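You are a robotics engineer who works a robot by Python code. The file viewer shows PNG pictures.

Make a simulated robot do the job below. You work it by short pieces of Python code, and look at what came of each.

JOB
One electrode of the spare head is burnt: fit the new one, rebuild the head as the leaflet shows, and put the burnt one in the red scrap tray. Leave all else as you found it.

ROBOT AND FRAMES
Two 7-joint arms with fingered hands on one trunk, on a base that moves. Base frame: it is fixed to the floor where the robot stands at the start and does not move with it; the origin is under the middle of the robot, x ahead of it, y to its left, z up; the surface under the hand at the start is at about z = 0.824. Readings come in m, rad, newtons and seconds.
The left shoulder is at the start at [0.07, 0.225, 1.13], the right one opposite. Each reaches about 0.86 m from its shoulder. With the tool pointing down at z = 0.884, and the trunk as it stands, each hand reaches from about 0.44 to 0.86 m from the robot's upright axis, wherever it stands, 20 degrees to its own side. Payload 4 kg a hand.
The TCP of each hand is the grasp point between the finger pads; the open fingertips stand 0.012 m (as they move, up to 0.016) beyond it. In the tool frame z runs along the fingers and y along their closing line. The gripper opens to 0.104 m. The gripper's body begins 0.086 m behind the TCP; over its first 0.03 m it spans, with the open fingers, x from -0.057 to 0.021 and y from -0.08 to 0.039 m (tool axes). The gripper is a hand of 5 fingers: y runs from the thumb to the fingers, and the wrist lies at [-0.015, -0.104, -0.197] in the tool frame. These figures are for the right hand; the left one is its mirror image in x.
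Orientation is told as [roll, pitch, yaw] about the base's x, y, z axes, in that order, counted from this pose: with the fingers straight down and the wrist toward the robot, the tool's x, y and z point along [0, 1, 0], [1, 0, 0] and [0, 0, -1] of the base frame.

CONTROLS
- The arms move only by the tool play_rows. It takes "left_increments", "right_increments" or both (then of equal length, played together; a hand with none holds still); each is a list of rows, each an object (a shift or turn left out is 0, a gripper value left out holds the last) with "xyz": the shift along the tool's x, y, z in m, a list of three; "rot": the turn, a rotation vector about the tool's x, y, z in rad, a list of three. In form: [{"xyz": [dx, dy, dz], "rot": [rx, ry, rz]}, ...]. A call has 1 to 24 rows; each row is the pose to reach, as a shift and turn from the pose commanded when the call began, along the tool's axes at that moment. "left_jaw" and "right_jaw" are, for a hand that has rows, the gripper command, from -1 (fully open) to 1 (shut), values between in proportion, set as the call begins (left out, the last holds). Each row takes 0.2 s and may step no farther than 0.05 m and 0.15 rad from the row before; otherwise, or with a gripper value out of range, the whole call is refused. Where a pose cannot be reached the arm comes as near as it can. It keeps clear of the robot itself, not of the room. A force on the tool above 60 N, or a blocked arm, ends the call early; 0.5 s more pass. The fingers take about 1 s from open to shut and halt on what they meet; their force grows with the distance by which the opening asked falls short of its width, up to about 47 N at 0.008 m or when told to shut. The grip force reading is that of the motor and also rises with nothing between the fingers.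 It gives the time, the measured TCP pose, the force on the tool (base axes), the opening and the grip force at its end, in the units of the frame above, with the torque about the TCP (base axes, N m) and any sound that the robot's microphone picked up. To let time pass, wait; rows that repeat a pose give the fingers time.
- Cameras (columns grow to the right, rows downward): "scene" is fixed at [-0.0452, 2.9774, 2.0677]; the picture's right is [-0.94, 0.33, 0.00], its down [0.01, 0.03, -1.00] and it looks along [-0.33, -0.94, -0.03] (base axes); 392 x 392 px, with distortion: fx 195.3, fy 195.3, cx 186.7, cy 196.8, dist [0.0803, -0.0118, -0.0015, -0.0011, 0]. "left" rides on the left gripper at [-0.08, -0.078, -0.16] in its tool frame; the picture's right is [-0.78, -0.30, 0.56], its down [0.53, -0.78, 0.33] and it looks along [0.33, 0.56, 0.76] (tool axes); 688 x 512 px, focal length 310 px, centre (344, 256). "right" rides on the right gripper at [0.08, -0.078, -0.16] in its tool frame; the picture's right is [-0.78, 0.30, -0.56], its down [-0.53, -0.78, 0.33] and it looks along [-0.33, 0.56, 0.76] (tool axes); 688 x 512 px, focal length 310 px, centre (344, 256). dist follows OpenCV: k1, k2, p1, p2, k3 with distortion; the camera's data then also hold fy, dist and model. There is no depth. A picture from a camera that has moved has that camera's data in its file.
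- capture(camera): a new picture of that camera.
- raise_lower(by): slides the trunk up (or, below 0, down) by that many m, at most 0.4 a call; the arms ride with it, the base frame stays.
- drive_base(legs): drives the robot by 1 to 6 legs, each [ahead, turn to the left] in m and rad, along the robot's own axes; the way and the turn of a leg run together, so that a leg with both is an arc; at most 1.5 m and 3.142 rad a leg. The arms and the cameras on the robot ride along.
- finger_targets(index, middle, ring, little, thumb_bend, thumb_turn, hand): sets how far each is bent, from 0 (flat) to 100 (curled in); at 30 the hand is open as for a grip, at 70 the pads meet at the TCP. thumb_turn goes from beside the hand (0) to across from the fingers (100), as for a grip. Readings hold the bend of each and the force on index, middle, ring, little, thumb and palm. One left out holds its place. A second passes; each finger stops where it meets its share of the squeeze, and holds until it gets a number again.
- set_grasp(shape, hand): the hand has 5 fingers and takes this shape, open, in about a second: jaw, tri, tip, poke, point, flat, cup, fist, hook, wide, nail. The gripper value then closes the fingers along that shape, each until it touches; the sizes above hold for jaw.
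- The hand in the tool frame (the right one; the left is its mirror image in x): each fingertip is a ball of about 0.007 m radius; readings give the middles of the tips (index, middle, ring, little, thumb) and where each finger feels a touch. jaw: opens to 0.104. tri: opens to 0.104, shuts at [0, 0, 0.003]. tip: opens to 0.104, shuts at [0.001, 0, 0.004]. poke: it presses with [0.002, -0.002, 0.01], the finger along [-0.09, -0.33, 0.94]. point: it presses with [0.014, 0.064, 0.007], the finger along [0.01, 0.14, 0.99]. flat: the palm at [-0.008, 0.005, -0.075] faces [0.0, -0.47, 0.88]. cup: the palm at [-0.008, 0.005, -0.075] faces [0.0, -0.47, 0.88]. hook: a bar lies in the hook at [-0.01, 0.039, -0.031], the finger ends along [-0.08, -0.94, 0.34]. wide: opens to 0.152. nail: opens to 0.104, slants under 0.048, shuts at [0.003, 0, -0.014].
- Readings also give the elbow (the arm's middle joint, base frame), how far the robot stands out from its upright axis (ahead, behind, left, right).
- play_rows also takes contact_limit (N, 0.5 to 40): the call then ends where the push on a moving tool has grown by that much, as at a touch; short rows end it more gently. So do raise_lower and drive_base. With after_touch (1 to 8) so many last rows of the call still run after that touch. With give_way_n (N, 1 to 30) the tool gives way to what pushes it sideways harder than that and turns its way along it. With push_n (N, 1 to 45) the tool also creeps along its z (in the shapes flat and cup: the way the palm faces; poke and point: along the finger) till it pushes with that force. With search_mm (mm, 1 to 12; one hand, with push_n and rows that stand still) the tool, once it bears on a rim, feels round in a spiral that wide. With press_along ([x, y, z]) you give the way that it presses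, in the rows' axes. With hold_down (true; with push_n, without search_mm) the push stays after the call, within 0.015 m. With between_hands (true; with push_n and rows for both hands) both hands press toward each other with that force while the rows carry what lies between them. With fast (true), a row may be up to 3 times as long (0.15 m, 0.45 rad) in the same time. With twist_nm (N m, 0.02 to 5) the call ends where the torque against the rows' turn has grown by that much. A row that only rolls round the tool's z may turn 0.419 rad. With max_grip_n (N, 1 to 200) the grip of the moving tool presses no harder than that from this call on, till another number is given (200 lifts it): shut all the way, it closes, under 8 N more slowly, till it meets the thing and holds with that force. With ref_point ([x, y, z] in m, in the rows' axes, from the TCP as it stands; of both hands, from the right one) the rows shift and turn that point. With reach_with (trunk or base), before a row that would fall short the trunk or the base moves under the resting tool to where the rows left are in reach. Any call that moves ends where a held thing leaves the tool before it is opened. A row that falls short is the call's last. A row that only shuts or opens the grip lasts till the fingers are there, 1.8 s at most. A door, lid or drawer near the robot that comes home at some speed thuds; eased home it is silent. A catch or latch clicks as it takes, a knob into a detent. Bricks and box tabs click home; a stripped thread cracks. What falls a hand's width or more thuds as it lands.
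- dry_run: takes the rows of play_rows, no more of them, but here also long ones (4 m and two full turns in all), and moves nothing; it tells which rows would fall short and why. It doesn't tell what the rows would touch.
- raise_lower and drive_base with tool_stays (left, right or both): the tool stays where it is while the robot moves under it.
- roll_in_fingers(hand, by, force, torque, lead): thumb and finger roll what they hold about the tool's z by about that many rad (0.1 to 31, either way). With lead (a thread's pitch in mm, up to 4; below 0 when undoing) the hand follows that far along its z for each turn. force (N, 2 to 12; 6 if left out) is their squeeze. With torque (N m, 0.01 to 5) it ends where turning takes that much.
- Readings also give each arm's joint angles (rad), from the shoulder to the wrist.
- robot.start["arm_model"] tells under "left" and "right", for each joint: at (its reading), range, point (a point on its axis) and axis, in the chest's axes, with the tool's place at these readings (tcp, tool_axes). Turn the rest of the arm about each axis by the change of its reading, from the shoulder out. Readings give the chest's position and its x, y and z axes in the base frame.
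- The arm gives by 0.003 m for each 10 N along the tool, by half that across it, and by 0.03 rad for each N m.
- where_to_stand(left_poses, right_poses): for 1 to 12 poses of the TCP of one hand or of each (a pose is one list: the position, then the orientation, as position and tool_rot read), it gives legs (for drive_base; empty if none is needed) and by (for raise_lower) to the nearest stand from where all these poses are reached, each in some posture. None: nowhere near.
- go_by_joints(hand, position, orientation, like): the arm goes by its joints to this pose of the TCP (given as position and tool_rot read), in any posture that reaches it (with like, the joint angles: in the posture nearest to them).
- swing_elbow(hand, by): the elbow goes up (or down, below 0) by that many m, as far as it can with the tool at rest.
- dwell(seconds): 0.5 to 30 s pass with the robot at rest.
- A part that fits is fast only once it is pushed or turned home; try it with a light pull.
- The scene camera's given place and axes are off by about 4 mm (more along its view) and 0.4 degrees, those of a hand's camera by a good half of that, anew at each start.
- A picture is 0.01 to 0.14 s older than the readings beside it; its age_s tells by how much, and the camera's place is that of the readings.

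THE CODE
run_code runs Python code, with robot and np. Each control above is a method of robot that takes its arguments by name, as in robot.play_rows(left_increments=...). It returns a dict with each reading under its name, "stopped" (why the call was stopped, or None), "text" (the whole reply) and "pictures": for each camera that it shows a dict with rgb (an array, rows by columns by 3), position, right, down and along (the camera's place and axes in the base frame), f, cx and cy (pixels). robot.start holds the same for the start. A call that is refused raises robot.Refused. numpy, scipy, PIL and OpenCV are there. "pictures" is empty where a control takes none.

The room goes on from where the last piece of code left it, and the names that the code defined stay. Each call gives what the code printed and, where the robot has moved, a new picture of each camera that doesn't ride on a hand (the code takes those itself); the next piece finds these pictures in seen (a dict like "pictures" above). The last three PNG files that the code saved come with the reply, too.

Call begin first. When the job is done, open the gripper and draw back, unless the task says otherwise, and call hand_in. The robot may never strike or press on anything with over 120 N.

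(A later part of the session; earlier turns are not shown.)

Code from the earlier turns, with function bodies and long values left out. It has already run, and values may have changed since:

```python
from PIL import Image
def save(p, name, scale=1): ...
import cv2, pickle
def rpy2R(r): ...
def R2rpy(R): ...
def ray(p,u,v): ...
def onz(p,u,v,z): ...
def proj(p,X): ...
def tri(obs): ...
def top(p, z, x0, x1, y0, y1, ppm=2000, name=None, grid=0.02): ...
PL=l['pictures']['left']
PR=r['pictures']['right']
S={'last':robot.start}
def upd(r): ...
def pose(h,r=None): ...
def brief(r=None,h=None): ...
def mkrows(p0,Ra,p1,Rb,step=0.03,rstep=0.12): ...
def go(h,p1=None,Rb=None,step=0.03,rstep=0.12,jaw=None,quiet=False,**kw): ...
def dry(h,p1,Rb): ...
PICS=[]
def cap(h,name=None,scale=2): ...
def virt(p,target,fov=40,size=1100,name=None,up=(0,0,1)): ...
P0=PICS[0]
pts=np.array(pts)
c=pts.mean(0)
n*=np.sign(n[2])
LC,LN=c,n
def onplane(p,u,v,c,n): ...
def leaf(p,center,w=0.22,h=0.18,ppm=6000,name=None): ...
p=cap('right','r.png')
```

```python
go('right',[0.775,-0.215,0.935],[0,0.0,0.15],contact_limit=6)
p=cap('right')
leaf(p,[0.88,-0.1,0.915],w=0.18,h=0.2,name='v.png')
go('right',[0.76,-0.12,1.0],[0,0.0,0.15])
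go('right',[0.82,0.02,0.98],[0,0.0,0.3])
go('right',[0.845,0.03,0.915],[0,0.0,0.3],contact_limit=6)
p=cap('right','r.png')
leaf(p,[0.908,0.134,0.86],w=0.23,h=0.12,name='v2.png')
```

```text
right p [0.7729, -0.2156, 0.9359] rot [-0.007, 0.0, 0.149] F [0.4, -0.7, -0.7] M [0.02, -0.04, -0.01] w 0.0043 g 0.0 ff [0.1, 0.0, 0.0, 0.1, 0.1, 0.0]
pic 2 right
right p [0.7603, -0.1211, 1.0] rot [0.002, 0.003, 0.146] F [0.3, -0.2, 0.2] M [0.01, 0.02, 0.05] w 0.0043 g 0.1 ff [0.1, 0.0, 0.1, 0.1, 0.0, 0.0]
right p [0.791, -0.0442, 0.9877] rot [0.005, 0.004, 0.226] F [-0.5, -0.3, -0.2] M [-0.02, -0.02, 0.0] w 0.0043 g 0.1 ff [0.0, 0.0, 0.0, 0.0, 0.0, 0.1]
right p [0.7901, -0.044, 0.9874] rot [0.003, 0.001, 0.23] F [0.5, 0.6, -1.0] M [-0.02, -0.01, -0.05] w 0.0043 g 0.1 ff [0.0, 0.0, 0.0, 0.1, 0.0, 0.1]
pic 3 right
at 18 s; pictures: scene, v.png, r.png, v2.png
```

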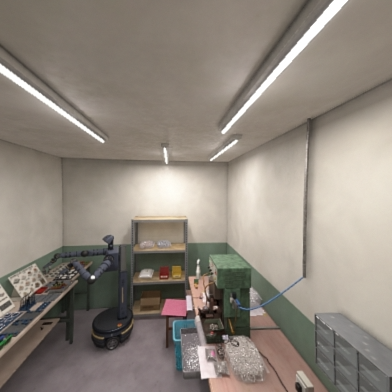

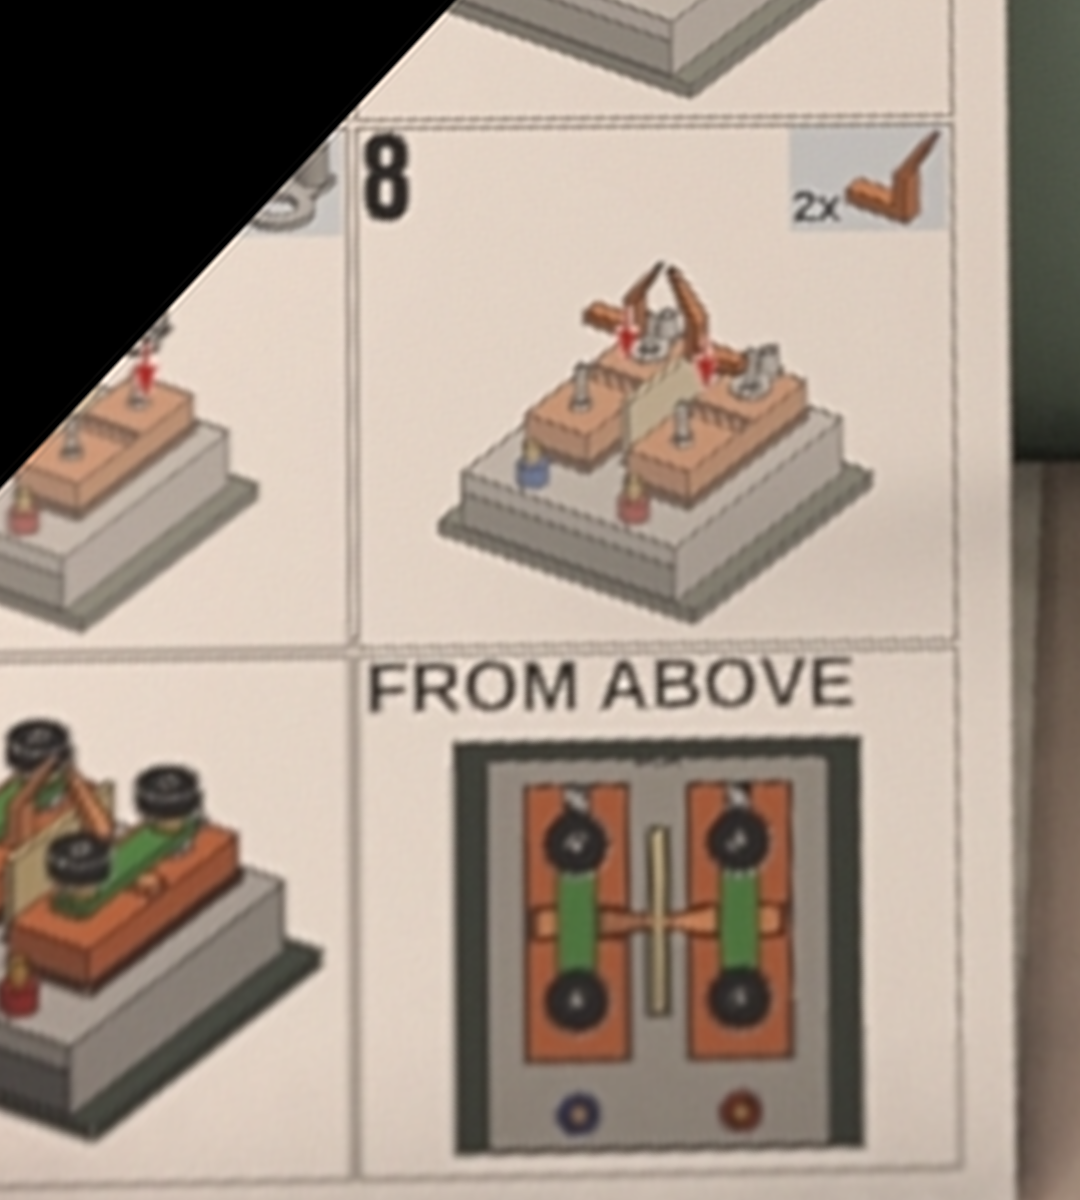

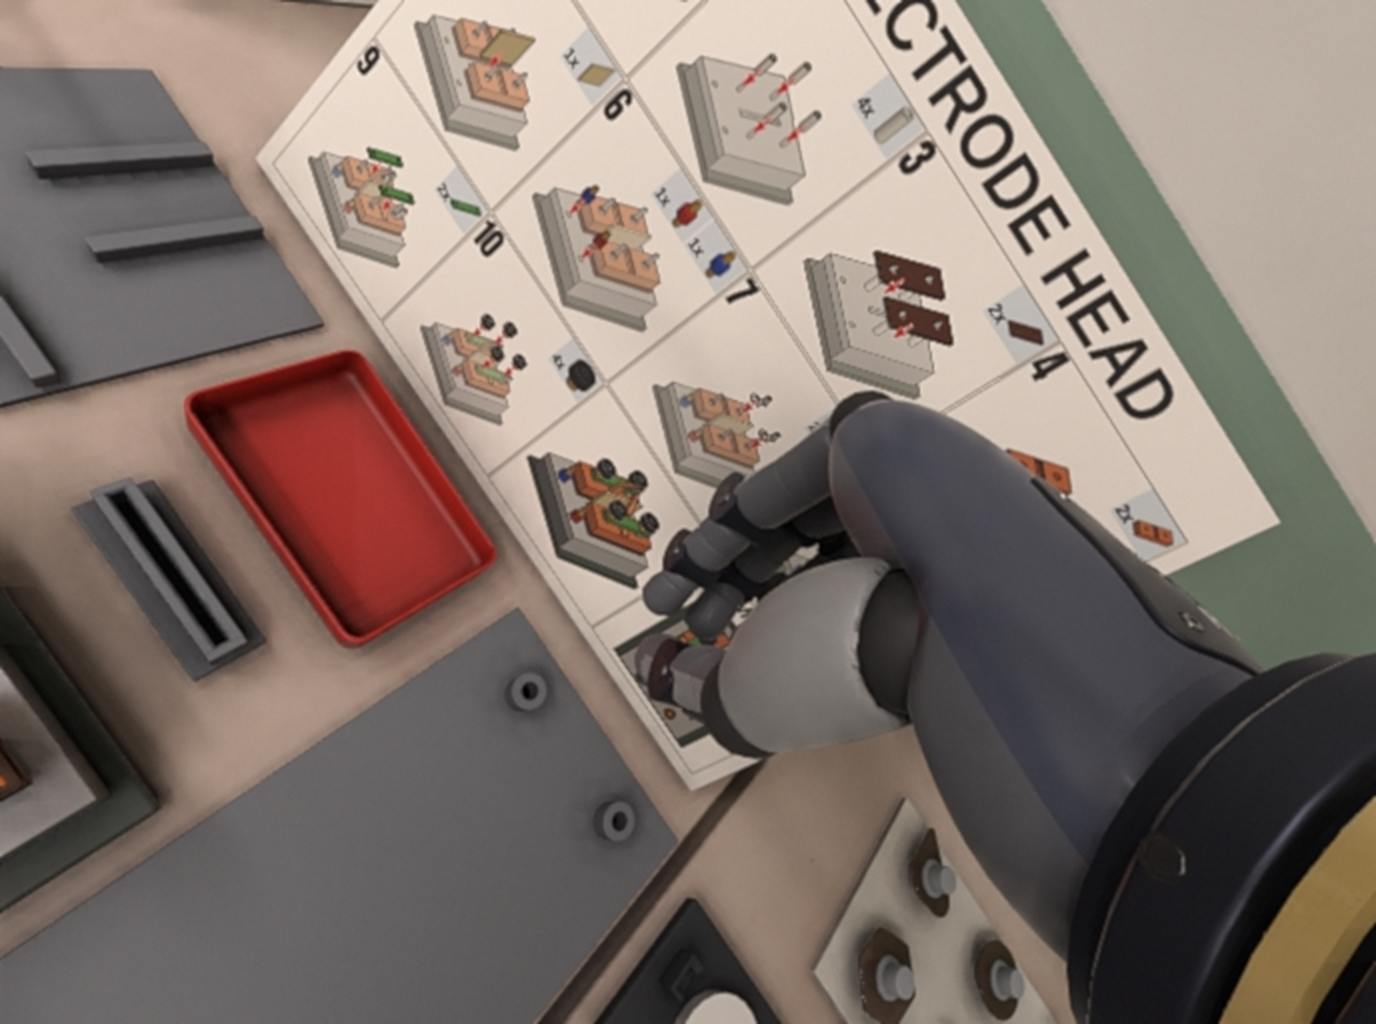

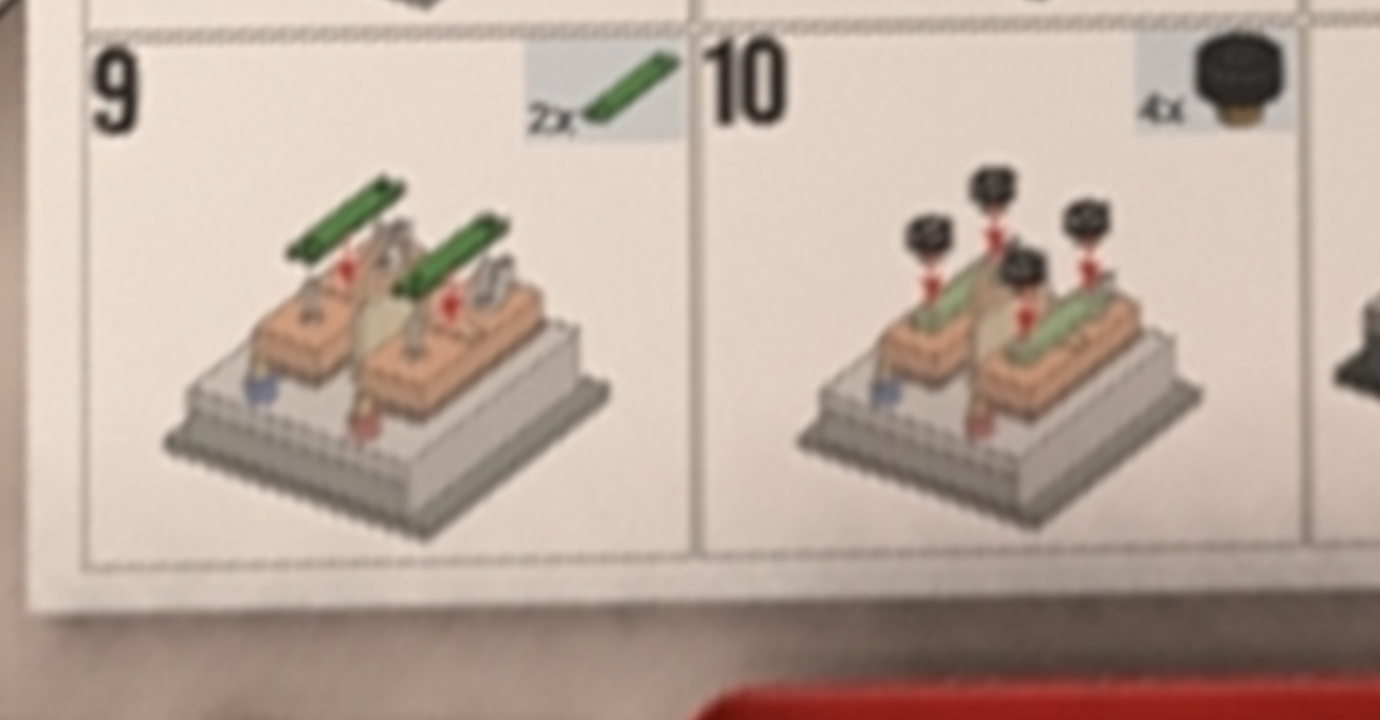

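```python
print(S['last']['text'])
go('right',[0.66,-0.05,1.0],[0,0,0.3])
go('right',[0.60,-0.03,0.93],[0,0,0.6])
print(S['last']['text'][:600])
p=cap('right','r.png')
v=virt(p,[0.625,0.125,0.9],fov=50,name='v.png')
```

```text
time: 18.0
left_position: [0.5357, 0.3335, 1.028]
left_tool_rot: [0.001, 0.0, 0.0]
left_wrist_force: [-0.5, 0.0, 0.3]
left_moment: [0.01, 0.0, -0.01]
left_gripper_width: 0.1037
left_grip_force: 0.1
left_shape: jaw
left_bend: [30.0, 30.0, 30.0, 30.0, 30.0, 97.0]
left_finger forces: [0.0, 0.0, 0.0, 0.0, 0.1, 0.1]
left_fingertips: [[-0.0054, 0.0573, 0.0025], [0.0114, 0.0591, 0.0037], [0.0277, 0.0592, 0.001], [0.0444, 0.0568, -0.0185], [-0.0002, -0.0594, 0.0021]]
left_joint angles: [0.96, 1.011, -0.456, 1.951, 1.045, -1.688, 0.564]
left_elbow: [0.2313, 0.5004, 1.0418]
right_position: [0.7901, -0.044, 0.9874]
right_tool_rot: [0.003, 0.001, 0.23]
right_wrist_force: [0.5, 0.6, -1.0]
right_moment: [-0.02, -0.01, -0.05]
right_gripper_width: 0.0043
right_grip_force: 0.1
right_shape: jaw
right_bend: [67.0, 68.0, 68.0, 67.0, 68.0, 100.0]
right_finger forces: [0.0, 0.0, 0.0, 0.1, 0.0, 0.1]
right_fingertips: [[0.0058, 0.0093, 0.0042], [-0.0109, 0.0107, 0.0041], [-0.0273, 0.01, 0.0013], [-0.043, 0.013, -0.0115], [-0.0005, -0.0109, 0.0035]]
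right_joint angles: [1.656, -0.171, -1.588, 0.11, 1.576, -1.009, 0.063]
right_elbow: [0.3913, -0.1494, 1.1598]
right hand out of reach, approached as far as the arm can: row 1 (row 1: the arm is stretched; short by 0.028 m and 0.017 rad)
right joints allow a turn about the tool's z of: [0.175, 0.0]
trunk travel left (down, up): [-0.625, 0.315]
robot x, y, heading: [0.0007, -0.0006, 0.002]
stands out: [0.844, 0.27, 0.581, 0.308]
chest position: [0.0008, -0.0011, 1.1319]
chest axes: [[1.0, 0.0, -0.0002], [0.0, 1.0, -0.0003], [0.0002, 0.0003, 1.0]]
right p [0.6607, -0.0506, 0.9991] rot [0.003, -0.002, 0.298] F [-0.1, 0.2, -0.3] M [-0.01, 0.01, 0.02] w 0.0043 g 0.0 ff [0.1, 0.0, 0.1, 0.0, 0.0, 0.0]
right p [0.6003, -0.0295, 0.9318] rot [-0.005, 0.004, 0.603] F [-0.3, 0.2, -0.4] M [0.01, 0.02, 0.01] w 0.0043 g 0.0 ff [0.1, 0.0, 0.1, 0.0, 0.0, 0.1]
time: 21.2
left_position: [0.5357, 0.3335, 1.0281]
left_tool_rot: [0.001, 0.0, 0.0]
left_wrist_force: [0.1, 0.2, 0.1]
left_moment: [-0.03, 0.0, -0.01]
left_gripper_width: 0.1037
left_grip_force: 0.1
left_shape: jaw
left_bend: [30.0, 30.0, 30.0, 30.0, 30.0, 97.0]
left_finger forces: [0.0, 0.0, 0.0, 0.1, 0.1, 0.0]
left_fingertips: [[-0.0054, 0.0573, 0.0025], [0.0114, 0.0591, 0.0037], [0.0277, 0.0592, 0.001], [0.0444, 0.0568, -0.0185], [-0.0002, -0.0594, 0.0021]]
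left_joint angles: [0.965, 1.009, -0.456, 1.95, 1.047, -1.691, 0.564]
left_elbow: [0.2293, 0.5016, 1.0409]
right_position: [0.6003, -0.
pic 4 right
at 21 s; pictures: scene, r.png, v.png
```

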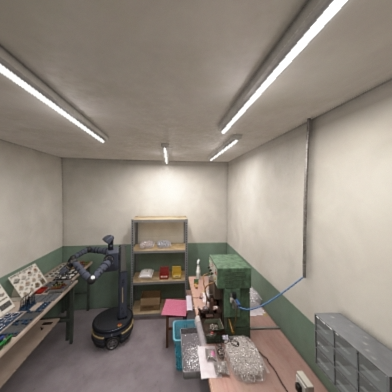

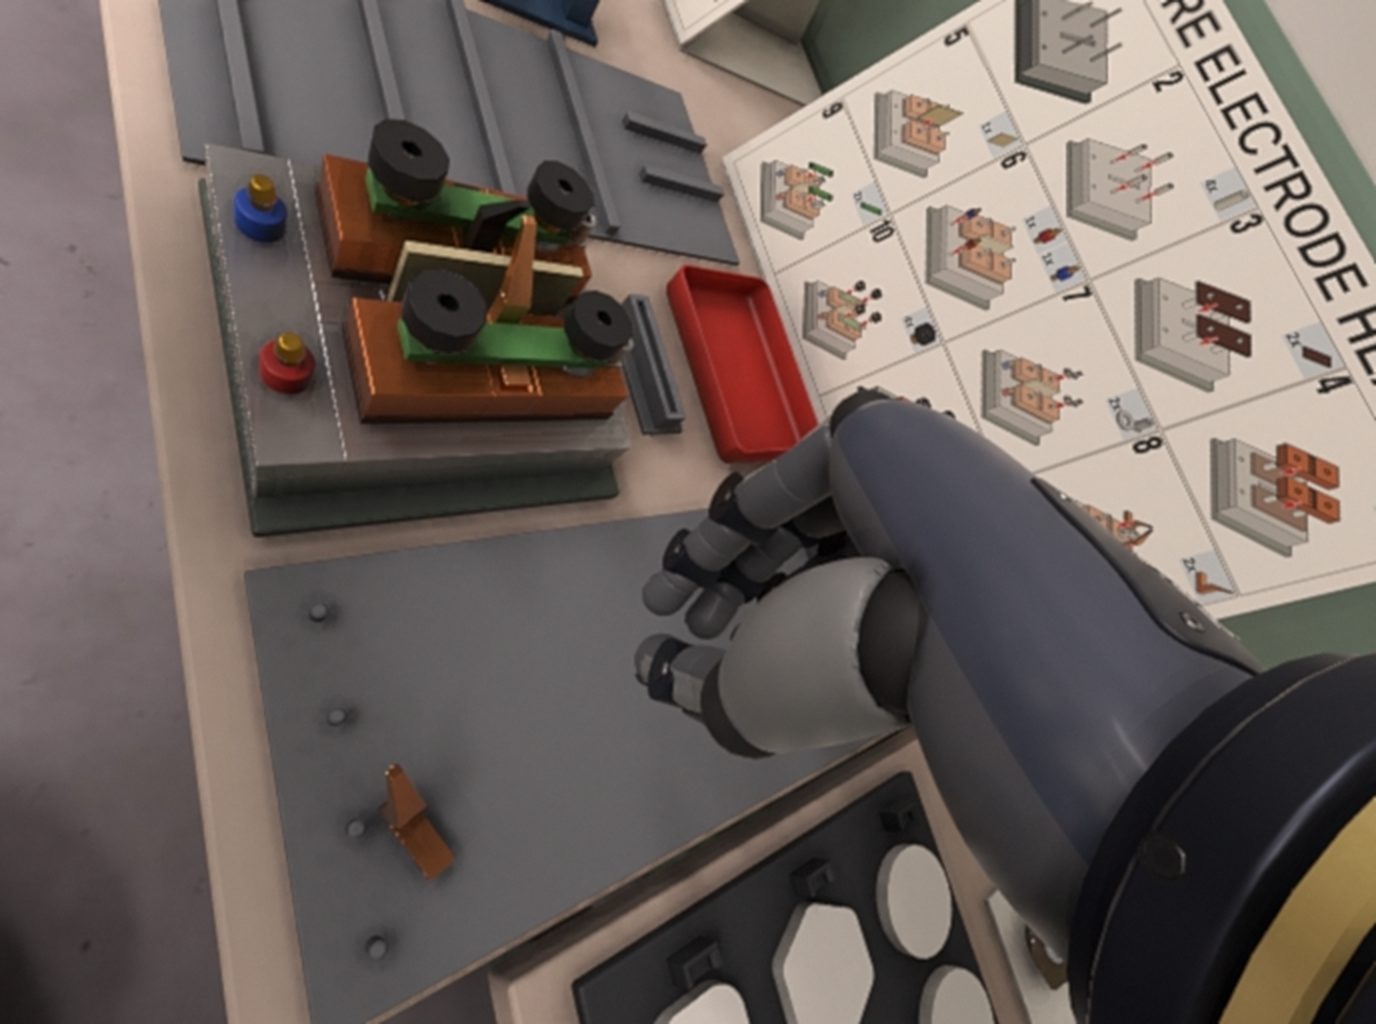

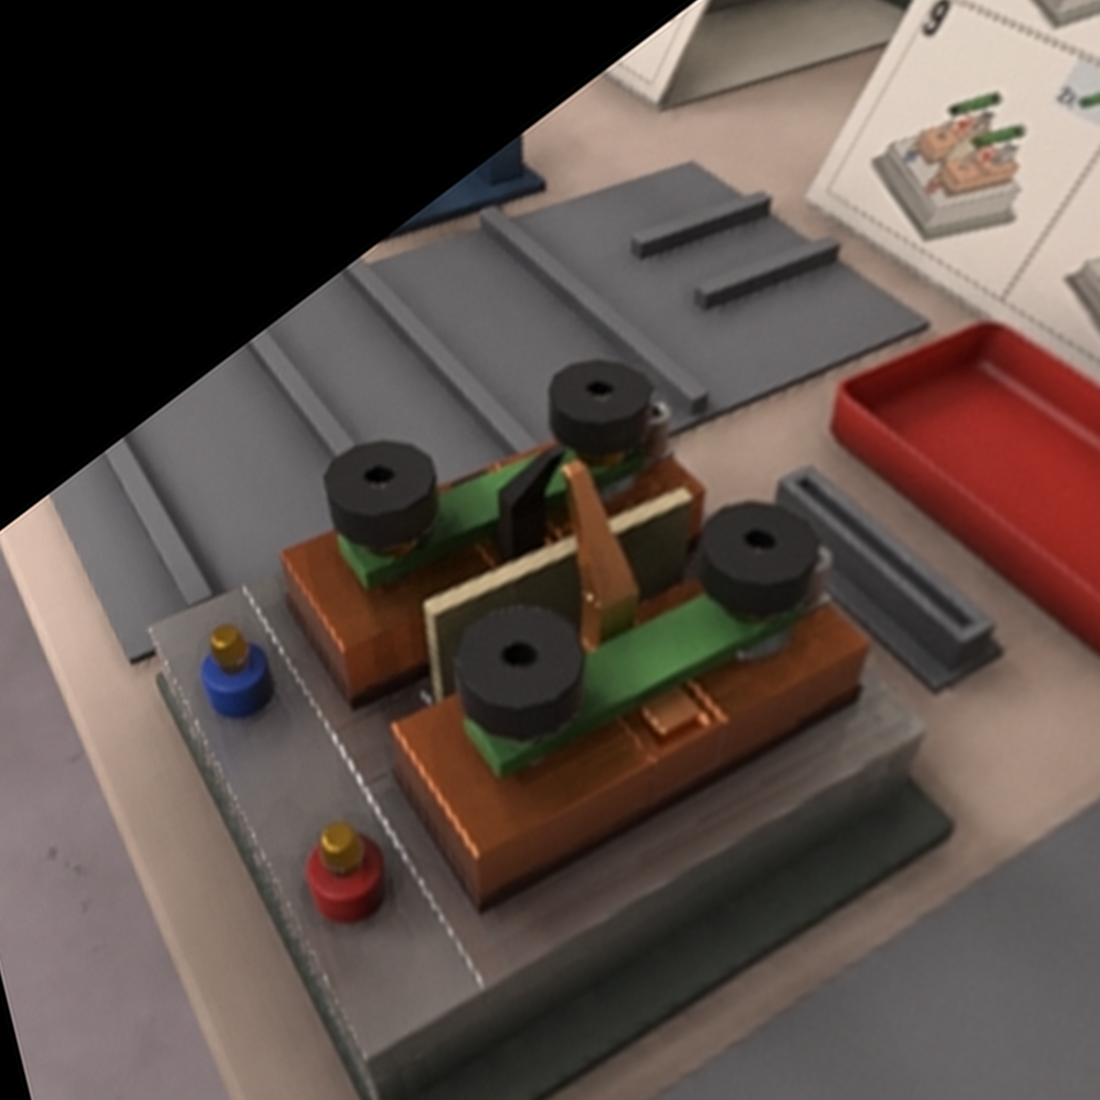

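```python
go('right',[0.62,0.0,0.96],[0,0,0.6])
go('right',[0.66,0.04,0.96],[0.0,0.15,0.6])
p=cap('right','r.png')
v=virt(p,[0.625,0.125,0.9],fov=50,name='v.png')
go('right',[0.60,-0.08,1.0],[0.0,0.0,0.3])
go('left',[0.64,0.25,0.99],[0,0,-0.5],jaw=0.9)
go('left',[0.67,0.24,0.93],[0,0.1,-0.7])
p=cap('left')
v=virt(p,[0.625,0.135,0.9],fov=50,name='v2.png')
```

```text
right p [0.62, -0.0005, 0.9601] rot [0.003, -0.002, 0.602] F [0.3, 0.8, 0.3] M [-0.03, -0.02, -0.02] w 0.0043 g 0.1 ff [0.1, 0.0, 0.0, 0.1, 0.0, 0.1]
right p [0.6603, 0.0394, 0.958] rot [0.005, 0.149, 0.601] F [0.0, 0.6, -0.6] M [0.05, -0.01, 0.02] w 0.0043 g 0.0 ff [0.1, 0.0, 0.1, 0.1, 0.1, 0.0]
pic 5 right
right p [0.5995, -0.0797, 1.0033] rot [-0.005, -0.004, 0.302] F [0.2, -0.4, 0.5] M [0.05, 0.0, -0.01] w 0.0043 g 0.1 ff [0.0, 0.0, 0.0, 0.0, 0.0, 0.1]
left p [0.6406, 0.2513, 0.9898] rot [-0.005, -0.003, -0.498] F [0.2, 0.8, 0.4] M [0.01, 0.0, -0.01] w 0.0088 g 2.7 ff [0.0, 0.0, 0.0, 0.1, 0.0, 0.1]
left p [0.6705, 0.2381, 0.9296] rot [0.003, 0.102, -0.703] F [-0.3, -0.1, 0.1] M [0.04, 0.01, 0.01] w 0.0049 g 0.1 ff [0.0, 0.1, 0.1, 0.0, 0.0, 0.0]
pic 6 left
at 27 s; pictures: scene, r.png, v.png, v2.png
```

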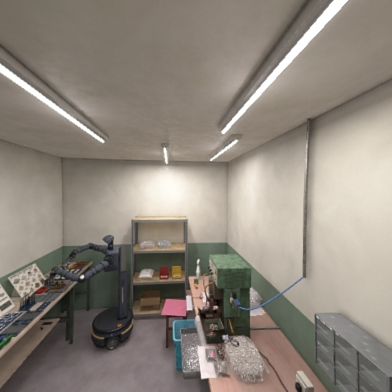

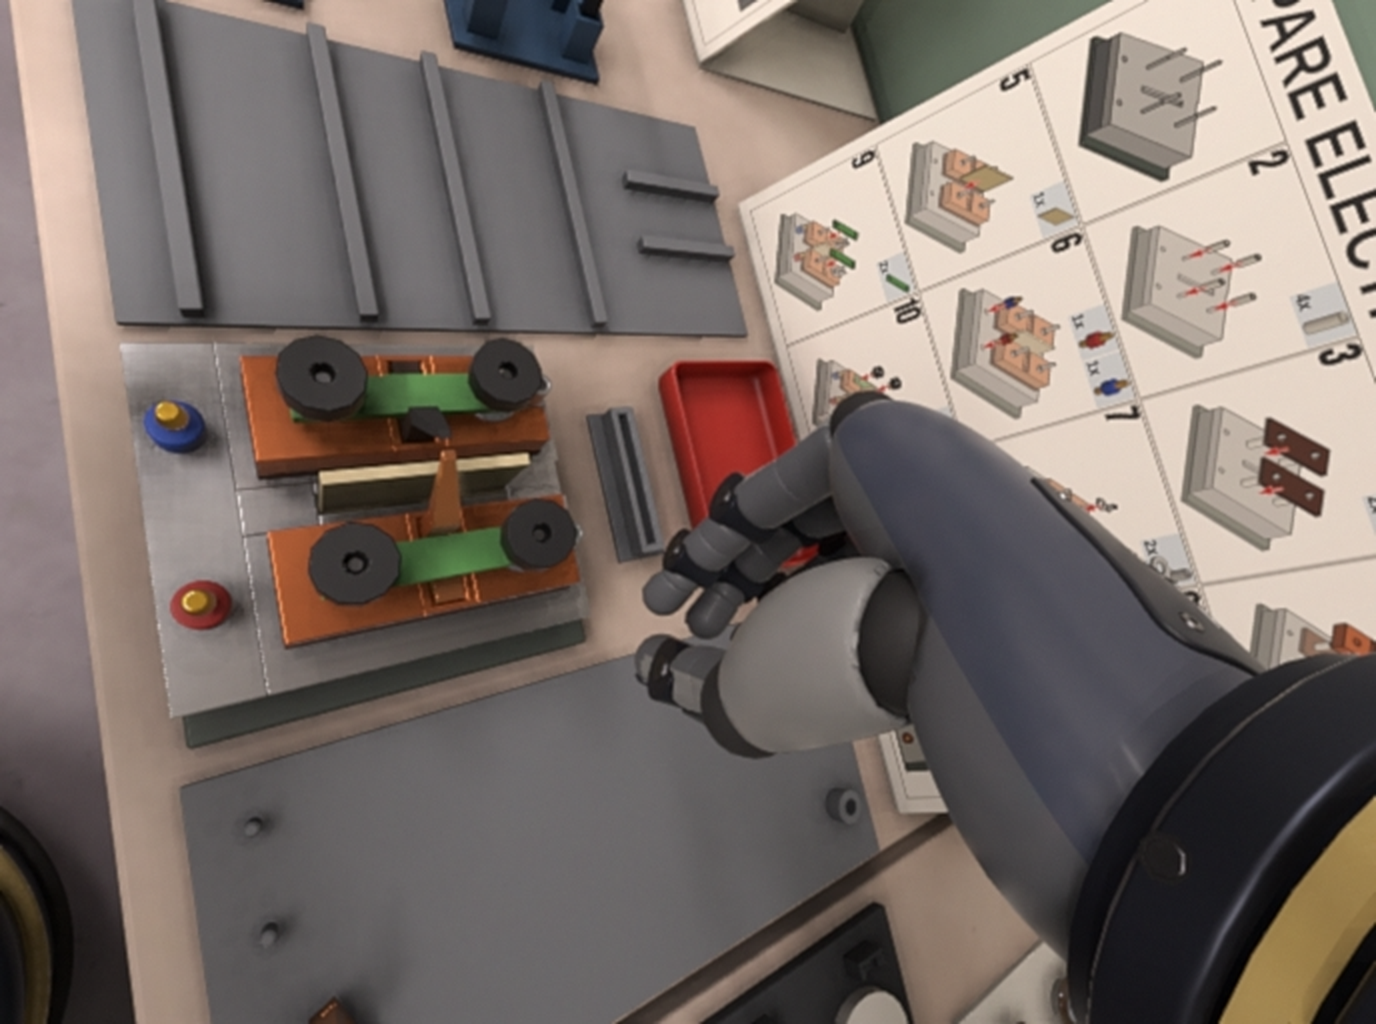

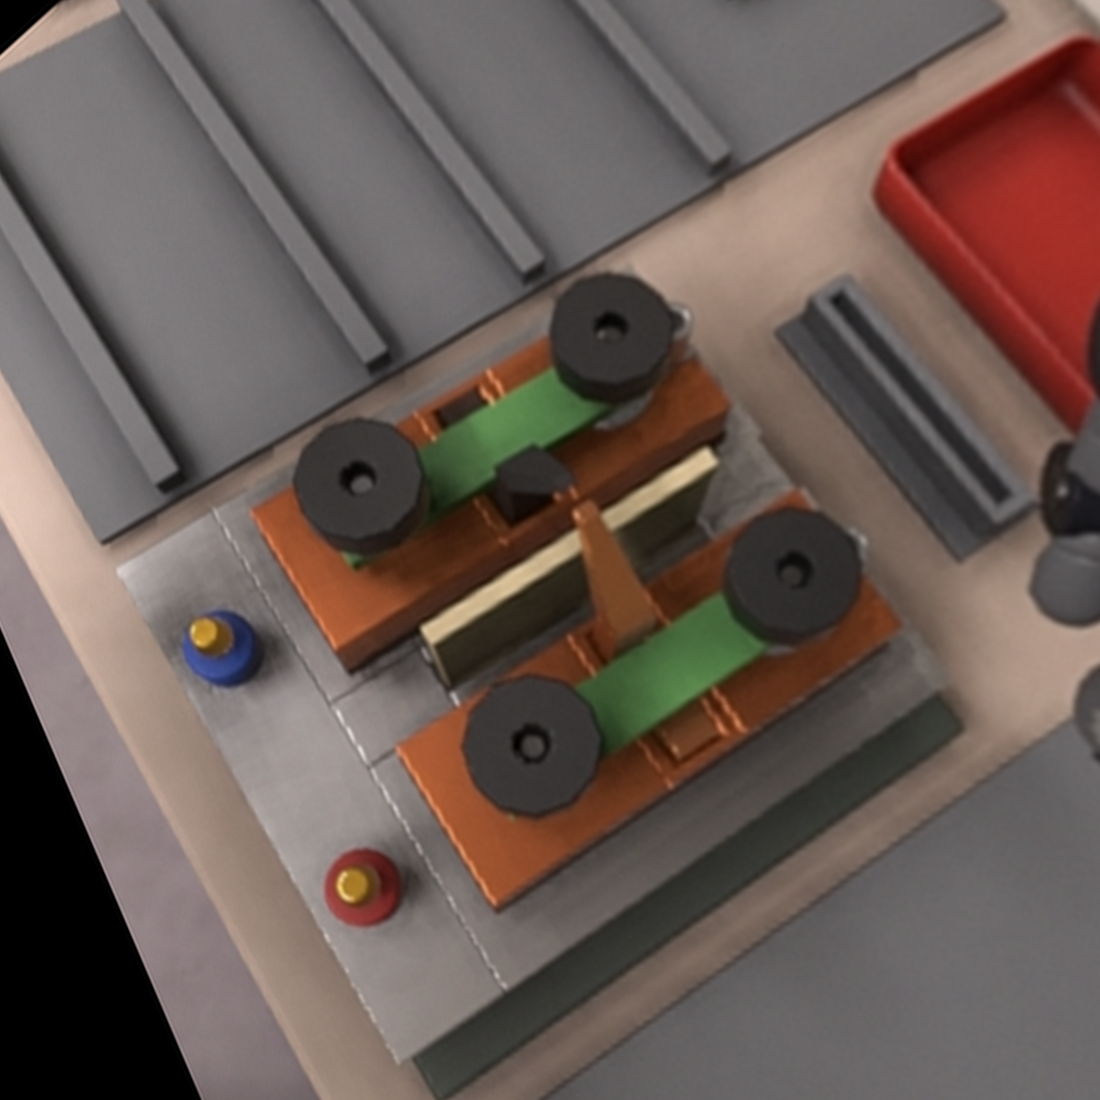

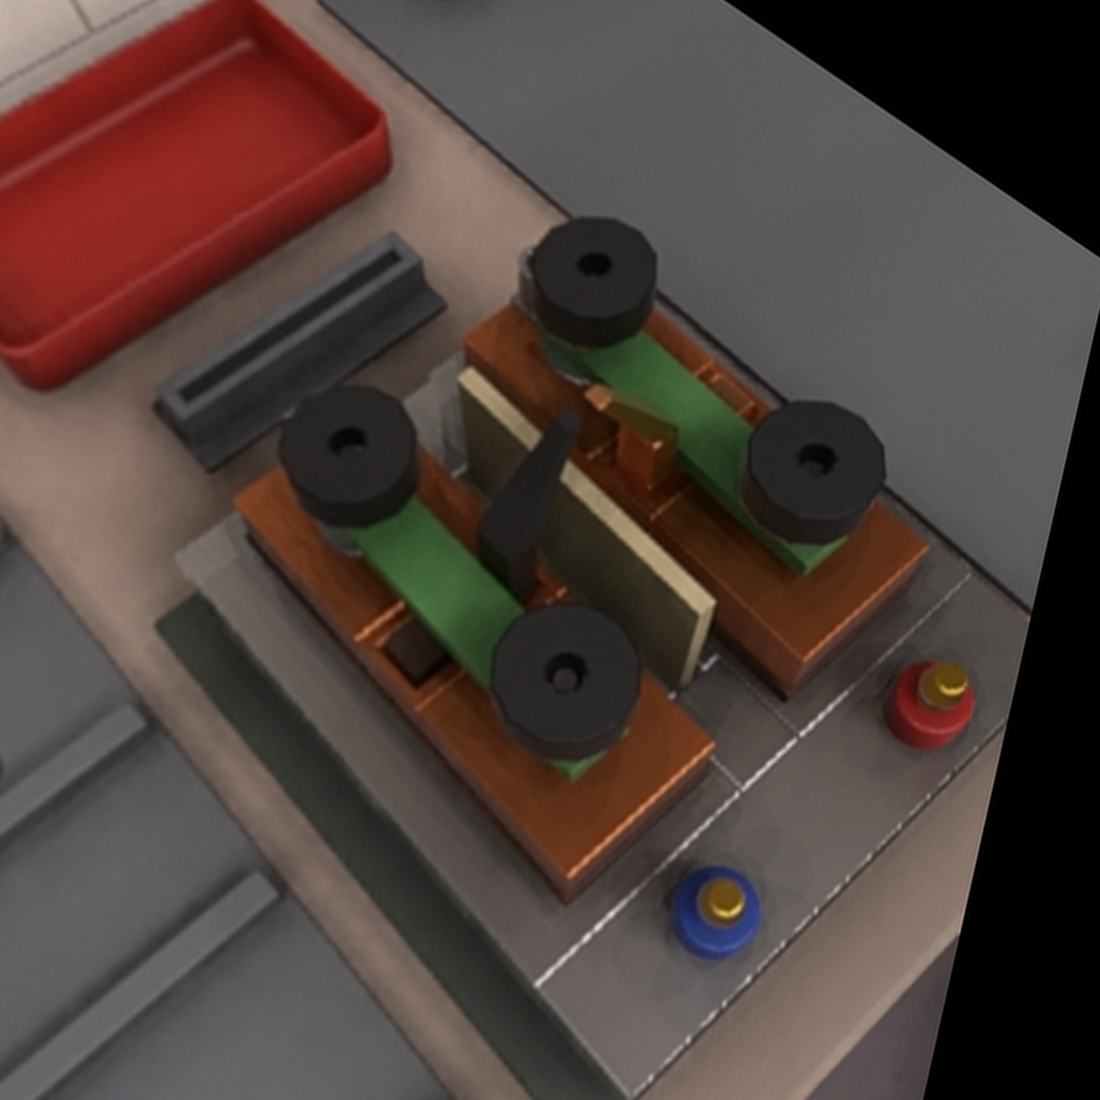

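```python
V4=virt(PICS[4],[0.625,0.125,0.9],fov=50);V5=virt(PICS[5],[0.625,0.125,0.9],fov=50);V6=virt(PICS[6],[0.625,0.135,0.9],fov=50)
F=dict(LF=[(379,474),(358,478),(565,671)],LR=[(600,387),(611,326),(348,439)],RF=[(519,654),(532,744),(816,458)],RR=[(759,539),(794,570),(595,263)],
blue=[(226,637),(205,634),(725,899)],red=[(339,838),(353,885),(950,679)],Rb_lf=[(392,725),(398,748),(803,660)],Rb_rf=[(478,853),(496,903),(928,547)],
Lb_lf=[(283,552),(251,512),(567,876)],Lb_rf=[(346,670),(337,654),(714,743)],Rtip=[(574,467),(584,512),(598,396)],
sep_f=[(428,604),(426,633),(709,606)],sep_r=[(686,494),(713,457),(466,374)])
G={}
for k,o in F.items():
    X,e=tri([(V,*uv) for V,uv in zip((V4,V5,V6),o)]);G[k]=X
    X2,e2=tri([(V,*uv) for V,uv in zip((V4,V5),o)])
    print(k,X.round(4),e,'| R only',X2.round(4),e2)
for a,b in [('LF','LR'),('RF','RR'),('RF','LF'),('RR','LR'),('Rb_rf','Lb_lf'),('sep_f','sep_r')]:
    d=G[b]-G[a];print(a,b,np.linalg.norm(d).round(4),np.arctan2(d[1],d[0]).round(4))
```

```text
LF [0.6065 0.1588 0.9149] [array([ 4.6, -2.6]), array([-3. ,  3.6]), array([-0.5,  3. ])] | R only [0.6072 0.1604 0.9127] [array([3.6, 0.2]), array([-4.2,  0.2])]
LR [0.6631 0.1436 0.9162] [array([ 3.2, -3.3]), array([-2.1,  4.8]), array([-1.5,  2.4])] | R only [0.665  0.1454 0.9132] [array([ 2.6, -0.2]), array([-3.2,  0.2])]
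RF [0.5912 0.0997 0.9145] [array([ 4.9, -2.6]), array([-3.9,  3.8]), array([-1.2,  1.9])] | R only [0.5918 0.1005 0.9126] [array([ 4.3, -0.1]), array([-4.6,  0.3])]
RR [0.6479 0.0849 0.9156] [array([ 3.4, -3.4]), array([-2.7,  4.8]), array([-1.9,  1.8])] | R only [0.6494 0.0857 0.913 ] [array([ 3.1, -0.4]), array([-3.6,  0.2])]
blue [0.5656 0.1694 0.8849] [array([ 4. , -2.3]), array([-1.2,  2.8]), array([0.6, 3.6])] | R only [0.5657 0.1709 0.8827] [array([2.4, 0.2]), array([-2.7,  0.2])]
red [0.5503 0.1102 0.8848] [array([ 3.9, -2.9]), array([-2. ,  4.2]), array([-1. ,  2.3])] | R only [0.5505 0.1113 0.8823] [array([2.9, 0. ]), array([-2.9,  0.3])]
Rb_lf [0.5753 0.1226 0.8857] [array([ 5.1, -2.6]), array([-3.2,  3.4]), array([-0.4,  2.5])] | R only [0.5757 0.1237 0.8834] [array([4.1, 0. ]), array([-4.3,  0.3])]
Rb_rf [0.5664 0.0873 0.8858] [array([ 3.9, -1.9]), array([-4.4,  4.3]), array([-2.6,  0.2])] | R only [0.5669 0.0879 0.8838] [array([ 4.2, -0.1]), array([-4.2,  0.3])]
Lb_lf [0.5908 0.1815 0.8858] [array([ 2.8, -2.6]), array([-0.2,  3.2]), array([0.1, 3.6])] | R only [0.5914 0.1835 0.883 ] [array([1.4, 0.1]), array([-1.6,  0.1])]
Lb_rf [0.581  0.1456 0.8813] [array([ 5. , -7.2]), array([1.7, 7.8]), array([0.3, 8.1])] | R only [0.582  0.1493 0.8746] [array([1.6, 0.1]), array([-1.8,  0.1])]
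Rtip [0.6264 0.1186 0.9289] [array([ 3. , -3.4]), array([-2.,  5.]), array([-1.9,  2.3])] | R only [0.6277 0.1199 0.9264] [array([ 2.5, -0.1]), array([-2.9,  0.2])]
sep_f [0.5943 0.1305 0.9031] [array([ 4.1, -3.1]), array([-3.2,  5.3]), array([-2.2,  2. ])] | R only [0.5952 0.1321 0.9001] [array([3.6, 0.1]), array([-3.9,  0.2])]
sep_r [0.6602 0.113  0.9024] [array([ 3.9, -3. ]), array([-4.3,  5.6]), array([-2.9,  0.7])] | R only [0.6622 0.1143 0.8994] [array([ 4. , -0.4]), array([-4.6,  0.3])]
LF LR 0.0586 -0.2625
RF RR 0.0585 -0.2558
RF LF 0.061 1.3179
RR LR 0.0606 1.3173
Rb_rf Lb_lf 0.0973 1.3167
sep_f sep_r 0.0682 -0.2601
at 27 s; pictures: none, as the robot has not moved
```

```python
go('left',[0.62,0.24,0.99],[0,0,-0.26])
r=upd(robot.set_grasp(shape='tip',hand='left'))
print(r['left_fingertips'],r['left_gripper_width'],r['left_bend'])
def jaw(h,v,n=1,**kw):
    r=upd(robot.play_rows(**{h+'_increments':[{'xyz':[0,0,0]}]*n,h+'_jaw':v},**kw)); return r
for v in (0.3,0.55,0.8):
    r=jaw('left',v,3);print(v,r['left_fingertips'],r['left_gripper_width'],r['left_bend'])
r=jaw('left',0.3,3)
p=cap('left','l.png')
v=virt(p,[0.625,0.135,0.9],fov=50,name='v2.png')
```

```text
left p [0.6209, 0.2412, 0.9905] rot [0.002, -0.001, -0.259] F [0.3, -0.2, 0.0] M [0.0, -0.01, -0.01] w 0.005 g 0.2 ff [0.0, 0.1, 0.1, 0.0, 0.1, 0.0]
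[[0.0011, 0.0568, 0.0033], [0.0085, -0.0044, -0.0462], [0.0246, -0.0071, -0.0534], [0.0359, -0.0095, -0.0562], [0.0006, -0.0579, 0.0022]] 0.0928 [32.0, 92.0, 93.0, 93.0, 33.0, 98.0]
0.3 [[0.0007, 0.0249, 0.004], [0.0094, -0.0038, -0.0482], [0.0249, -0.007, -0.0544], [0.0358, -0.0085, -0.0615], [0.0001, -0.0259, 0.003]] 0.0348 [56.0, 93.0, 95.0, 96.0, 57.0, 100.0]
0.55 [[0.0005, 0.0186, 0.004], [0.0094, -0.0038, -0.0482], [0.0249, -0.007, -0.0544], [0.037, -0.0078, -0.0618], [-0.0007, -0.0178, 0.0019]] 0.0226 [61.0, 93.0, 95.0, 96.0, 62.0, 100.0]
0.8 [[-0.0012, 0.0121, 0.0036], [0.0094, -0.0038, -0.0482], [0.0251, -0.0065, -0.0553], [0.0359, -0.0082, -0.0614], [0.0002, -0.0125, 0.003]] 0.0078 [65.0, 93.0, 95.0, 96.0, 66.0, 100.0]
pic 7 left
at 36 s; pictures: scene, l.png, v2.png
```

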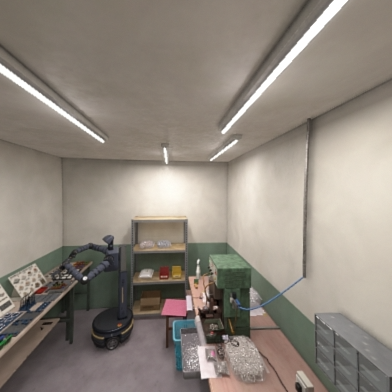

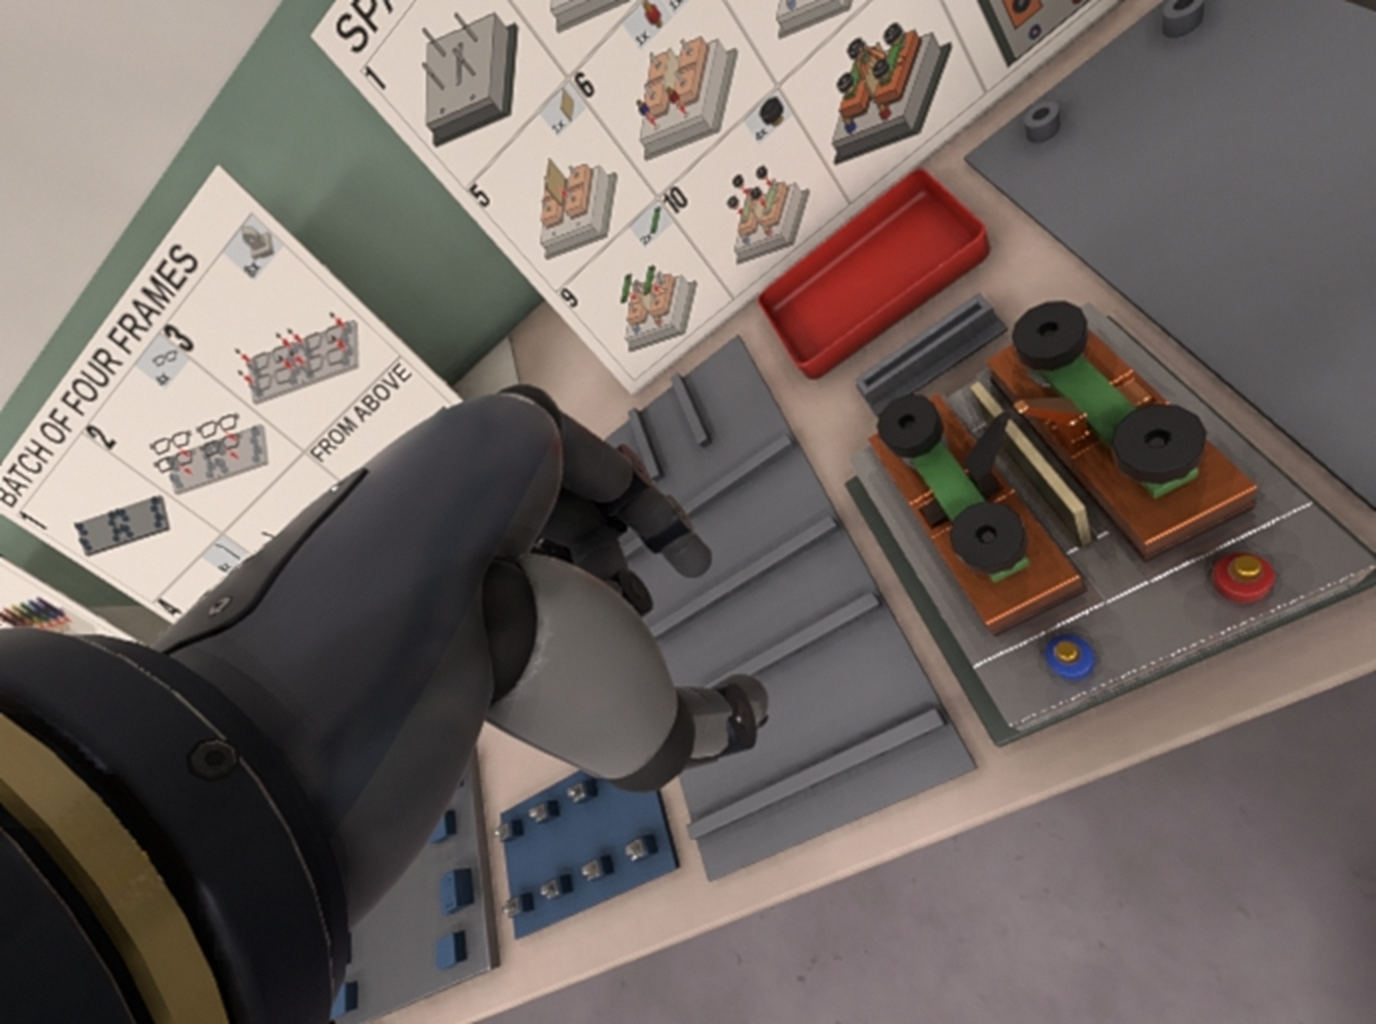

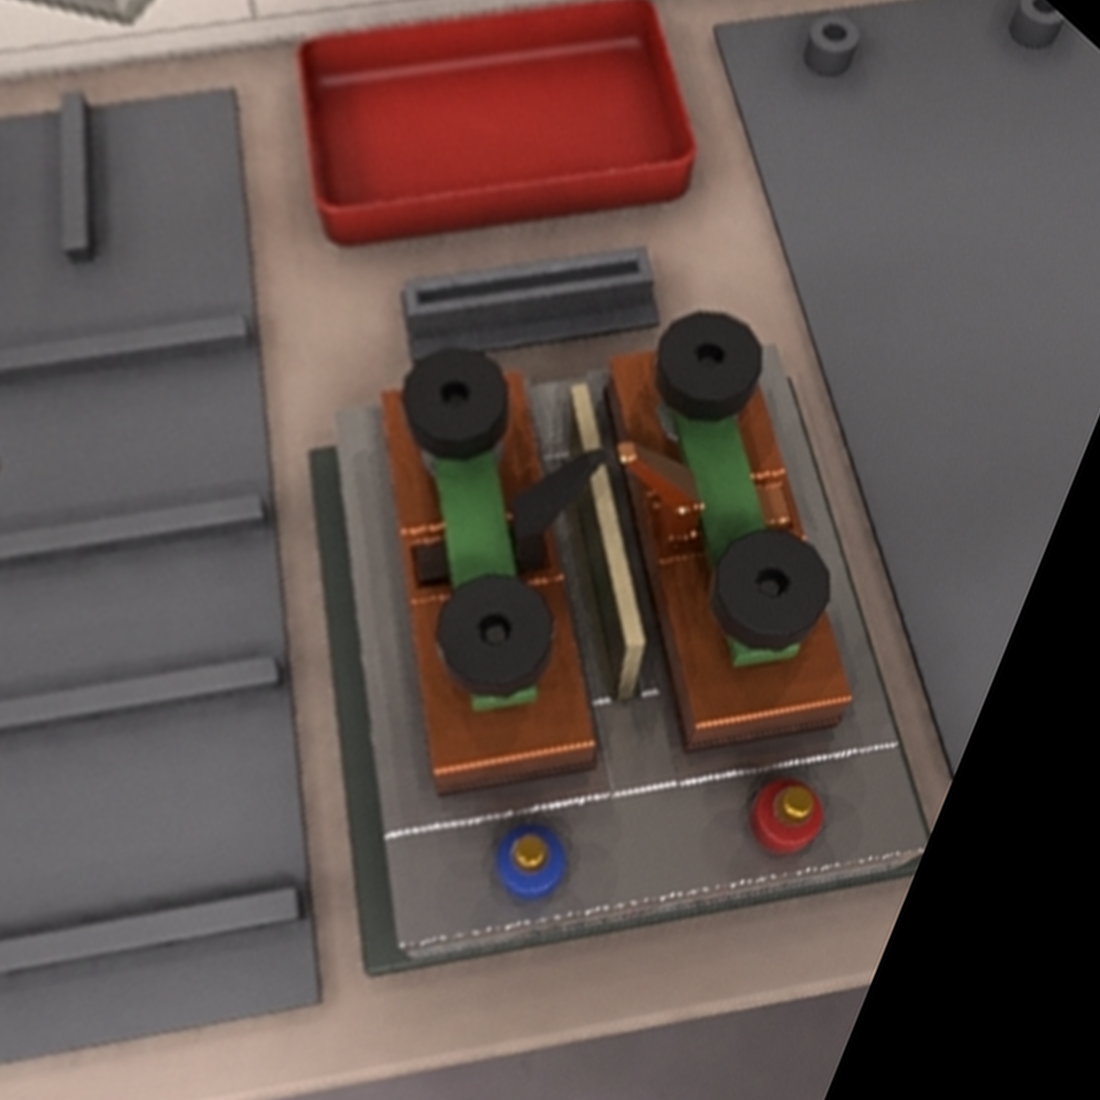

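```python
ims=[]
for pos,rot in [([0.62,0.20,0.97],[0,0,0.35]),([0.63,0.20,0.97],[0.25,0,0.0]),([0.60,0.21,0.96],[-0.3,-0.2,-0.4]),([0.64,0.18,0.97],[0,0,-0.9]),([0.66,0.19,0.97],[0,0,-1.4]),([0.68,0.17,0.97],[0.1,0.3,-0.9])]:
    go('left',pos,rot)
    robot.dwell(seconds=0.5)
    p=cap('left'); ims.append(virt(p,[0.625,0.135,0.9],fov=45,size=600)['rgb'])
Image.fromarray(np.vstack([np.hstack(ims[:3]),np.hstack(ims[3:])])).save('v.png')
```

```text
left p [0.6201, 0.2028, 0.9682] rot [0.0, 0.004, 0.352] F [0.7, -0.4, 0.3] M [0.0, 0.01, 0.01] w 0.0332 g 0.1 ff [0.0, 0.0, 0.0, 0.0, 0.1, 0.0]
pic 8 left
left p [0.6293, 0.1992, 0.9709] rot [0.249, -0.001, -0.002] F [1.0, -0.2, 0.8] M [-0.01, 0.01, -0.02] w 0.0332 g 0.1 ff [0.0, 0.0, 0.0, 0.1, 0.0, 0.0]
pic 9 left
left p [0.6002, 0.2112, 0.9599] rot [-0.298, -0.2, -0.403] F [-0.4, 0.3, 0.1] M [-0.03, 0.02, -0.01] w 0.0332 g 0.0 ff [0.0, 0.1, 0.1, 0.0, 0.0, 0.1]
pic 10 left
left p [0.6422, 0.1785, 0.9693] rot [0.001, 0.003, -0.898] F [-0.2, 0.5, 0.0] M [0.03, -0.01, -0.01] w 0.0332 g 0.0 ff [0.0, 0.1, 0.0, 0.1, 0.0, 0.0]
pic 11 left
left p [0.6567, 0.1905, 0.9708] rot [-0.002, -0.002, -1.401] F [-0.1, 0.4, 0.0] M [0.0, -0.03, 0.02] w 0.0332 g 0.0 ff [0.0, 0.0, 0.1, 0.0, 0.0, 0.0]
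pic 12 left
left p [0.6817, 0.1696, 0.9702] rot [0.096, 0.301, -0.896] F [0.0, 0.0, 0.7] M [0.02, 0.0, -0.02] w 0.0332 g 0.2 ff [0.0, 0.0, 0.1, 0.0, 0.0, 0.0]
pic 13 left
at 48 s; pictures: scene, v.png
```

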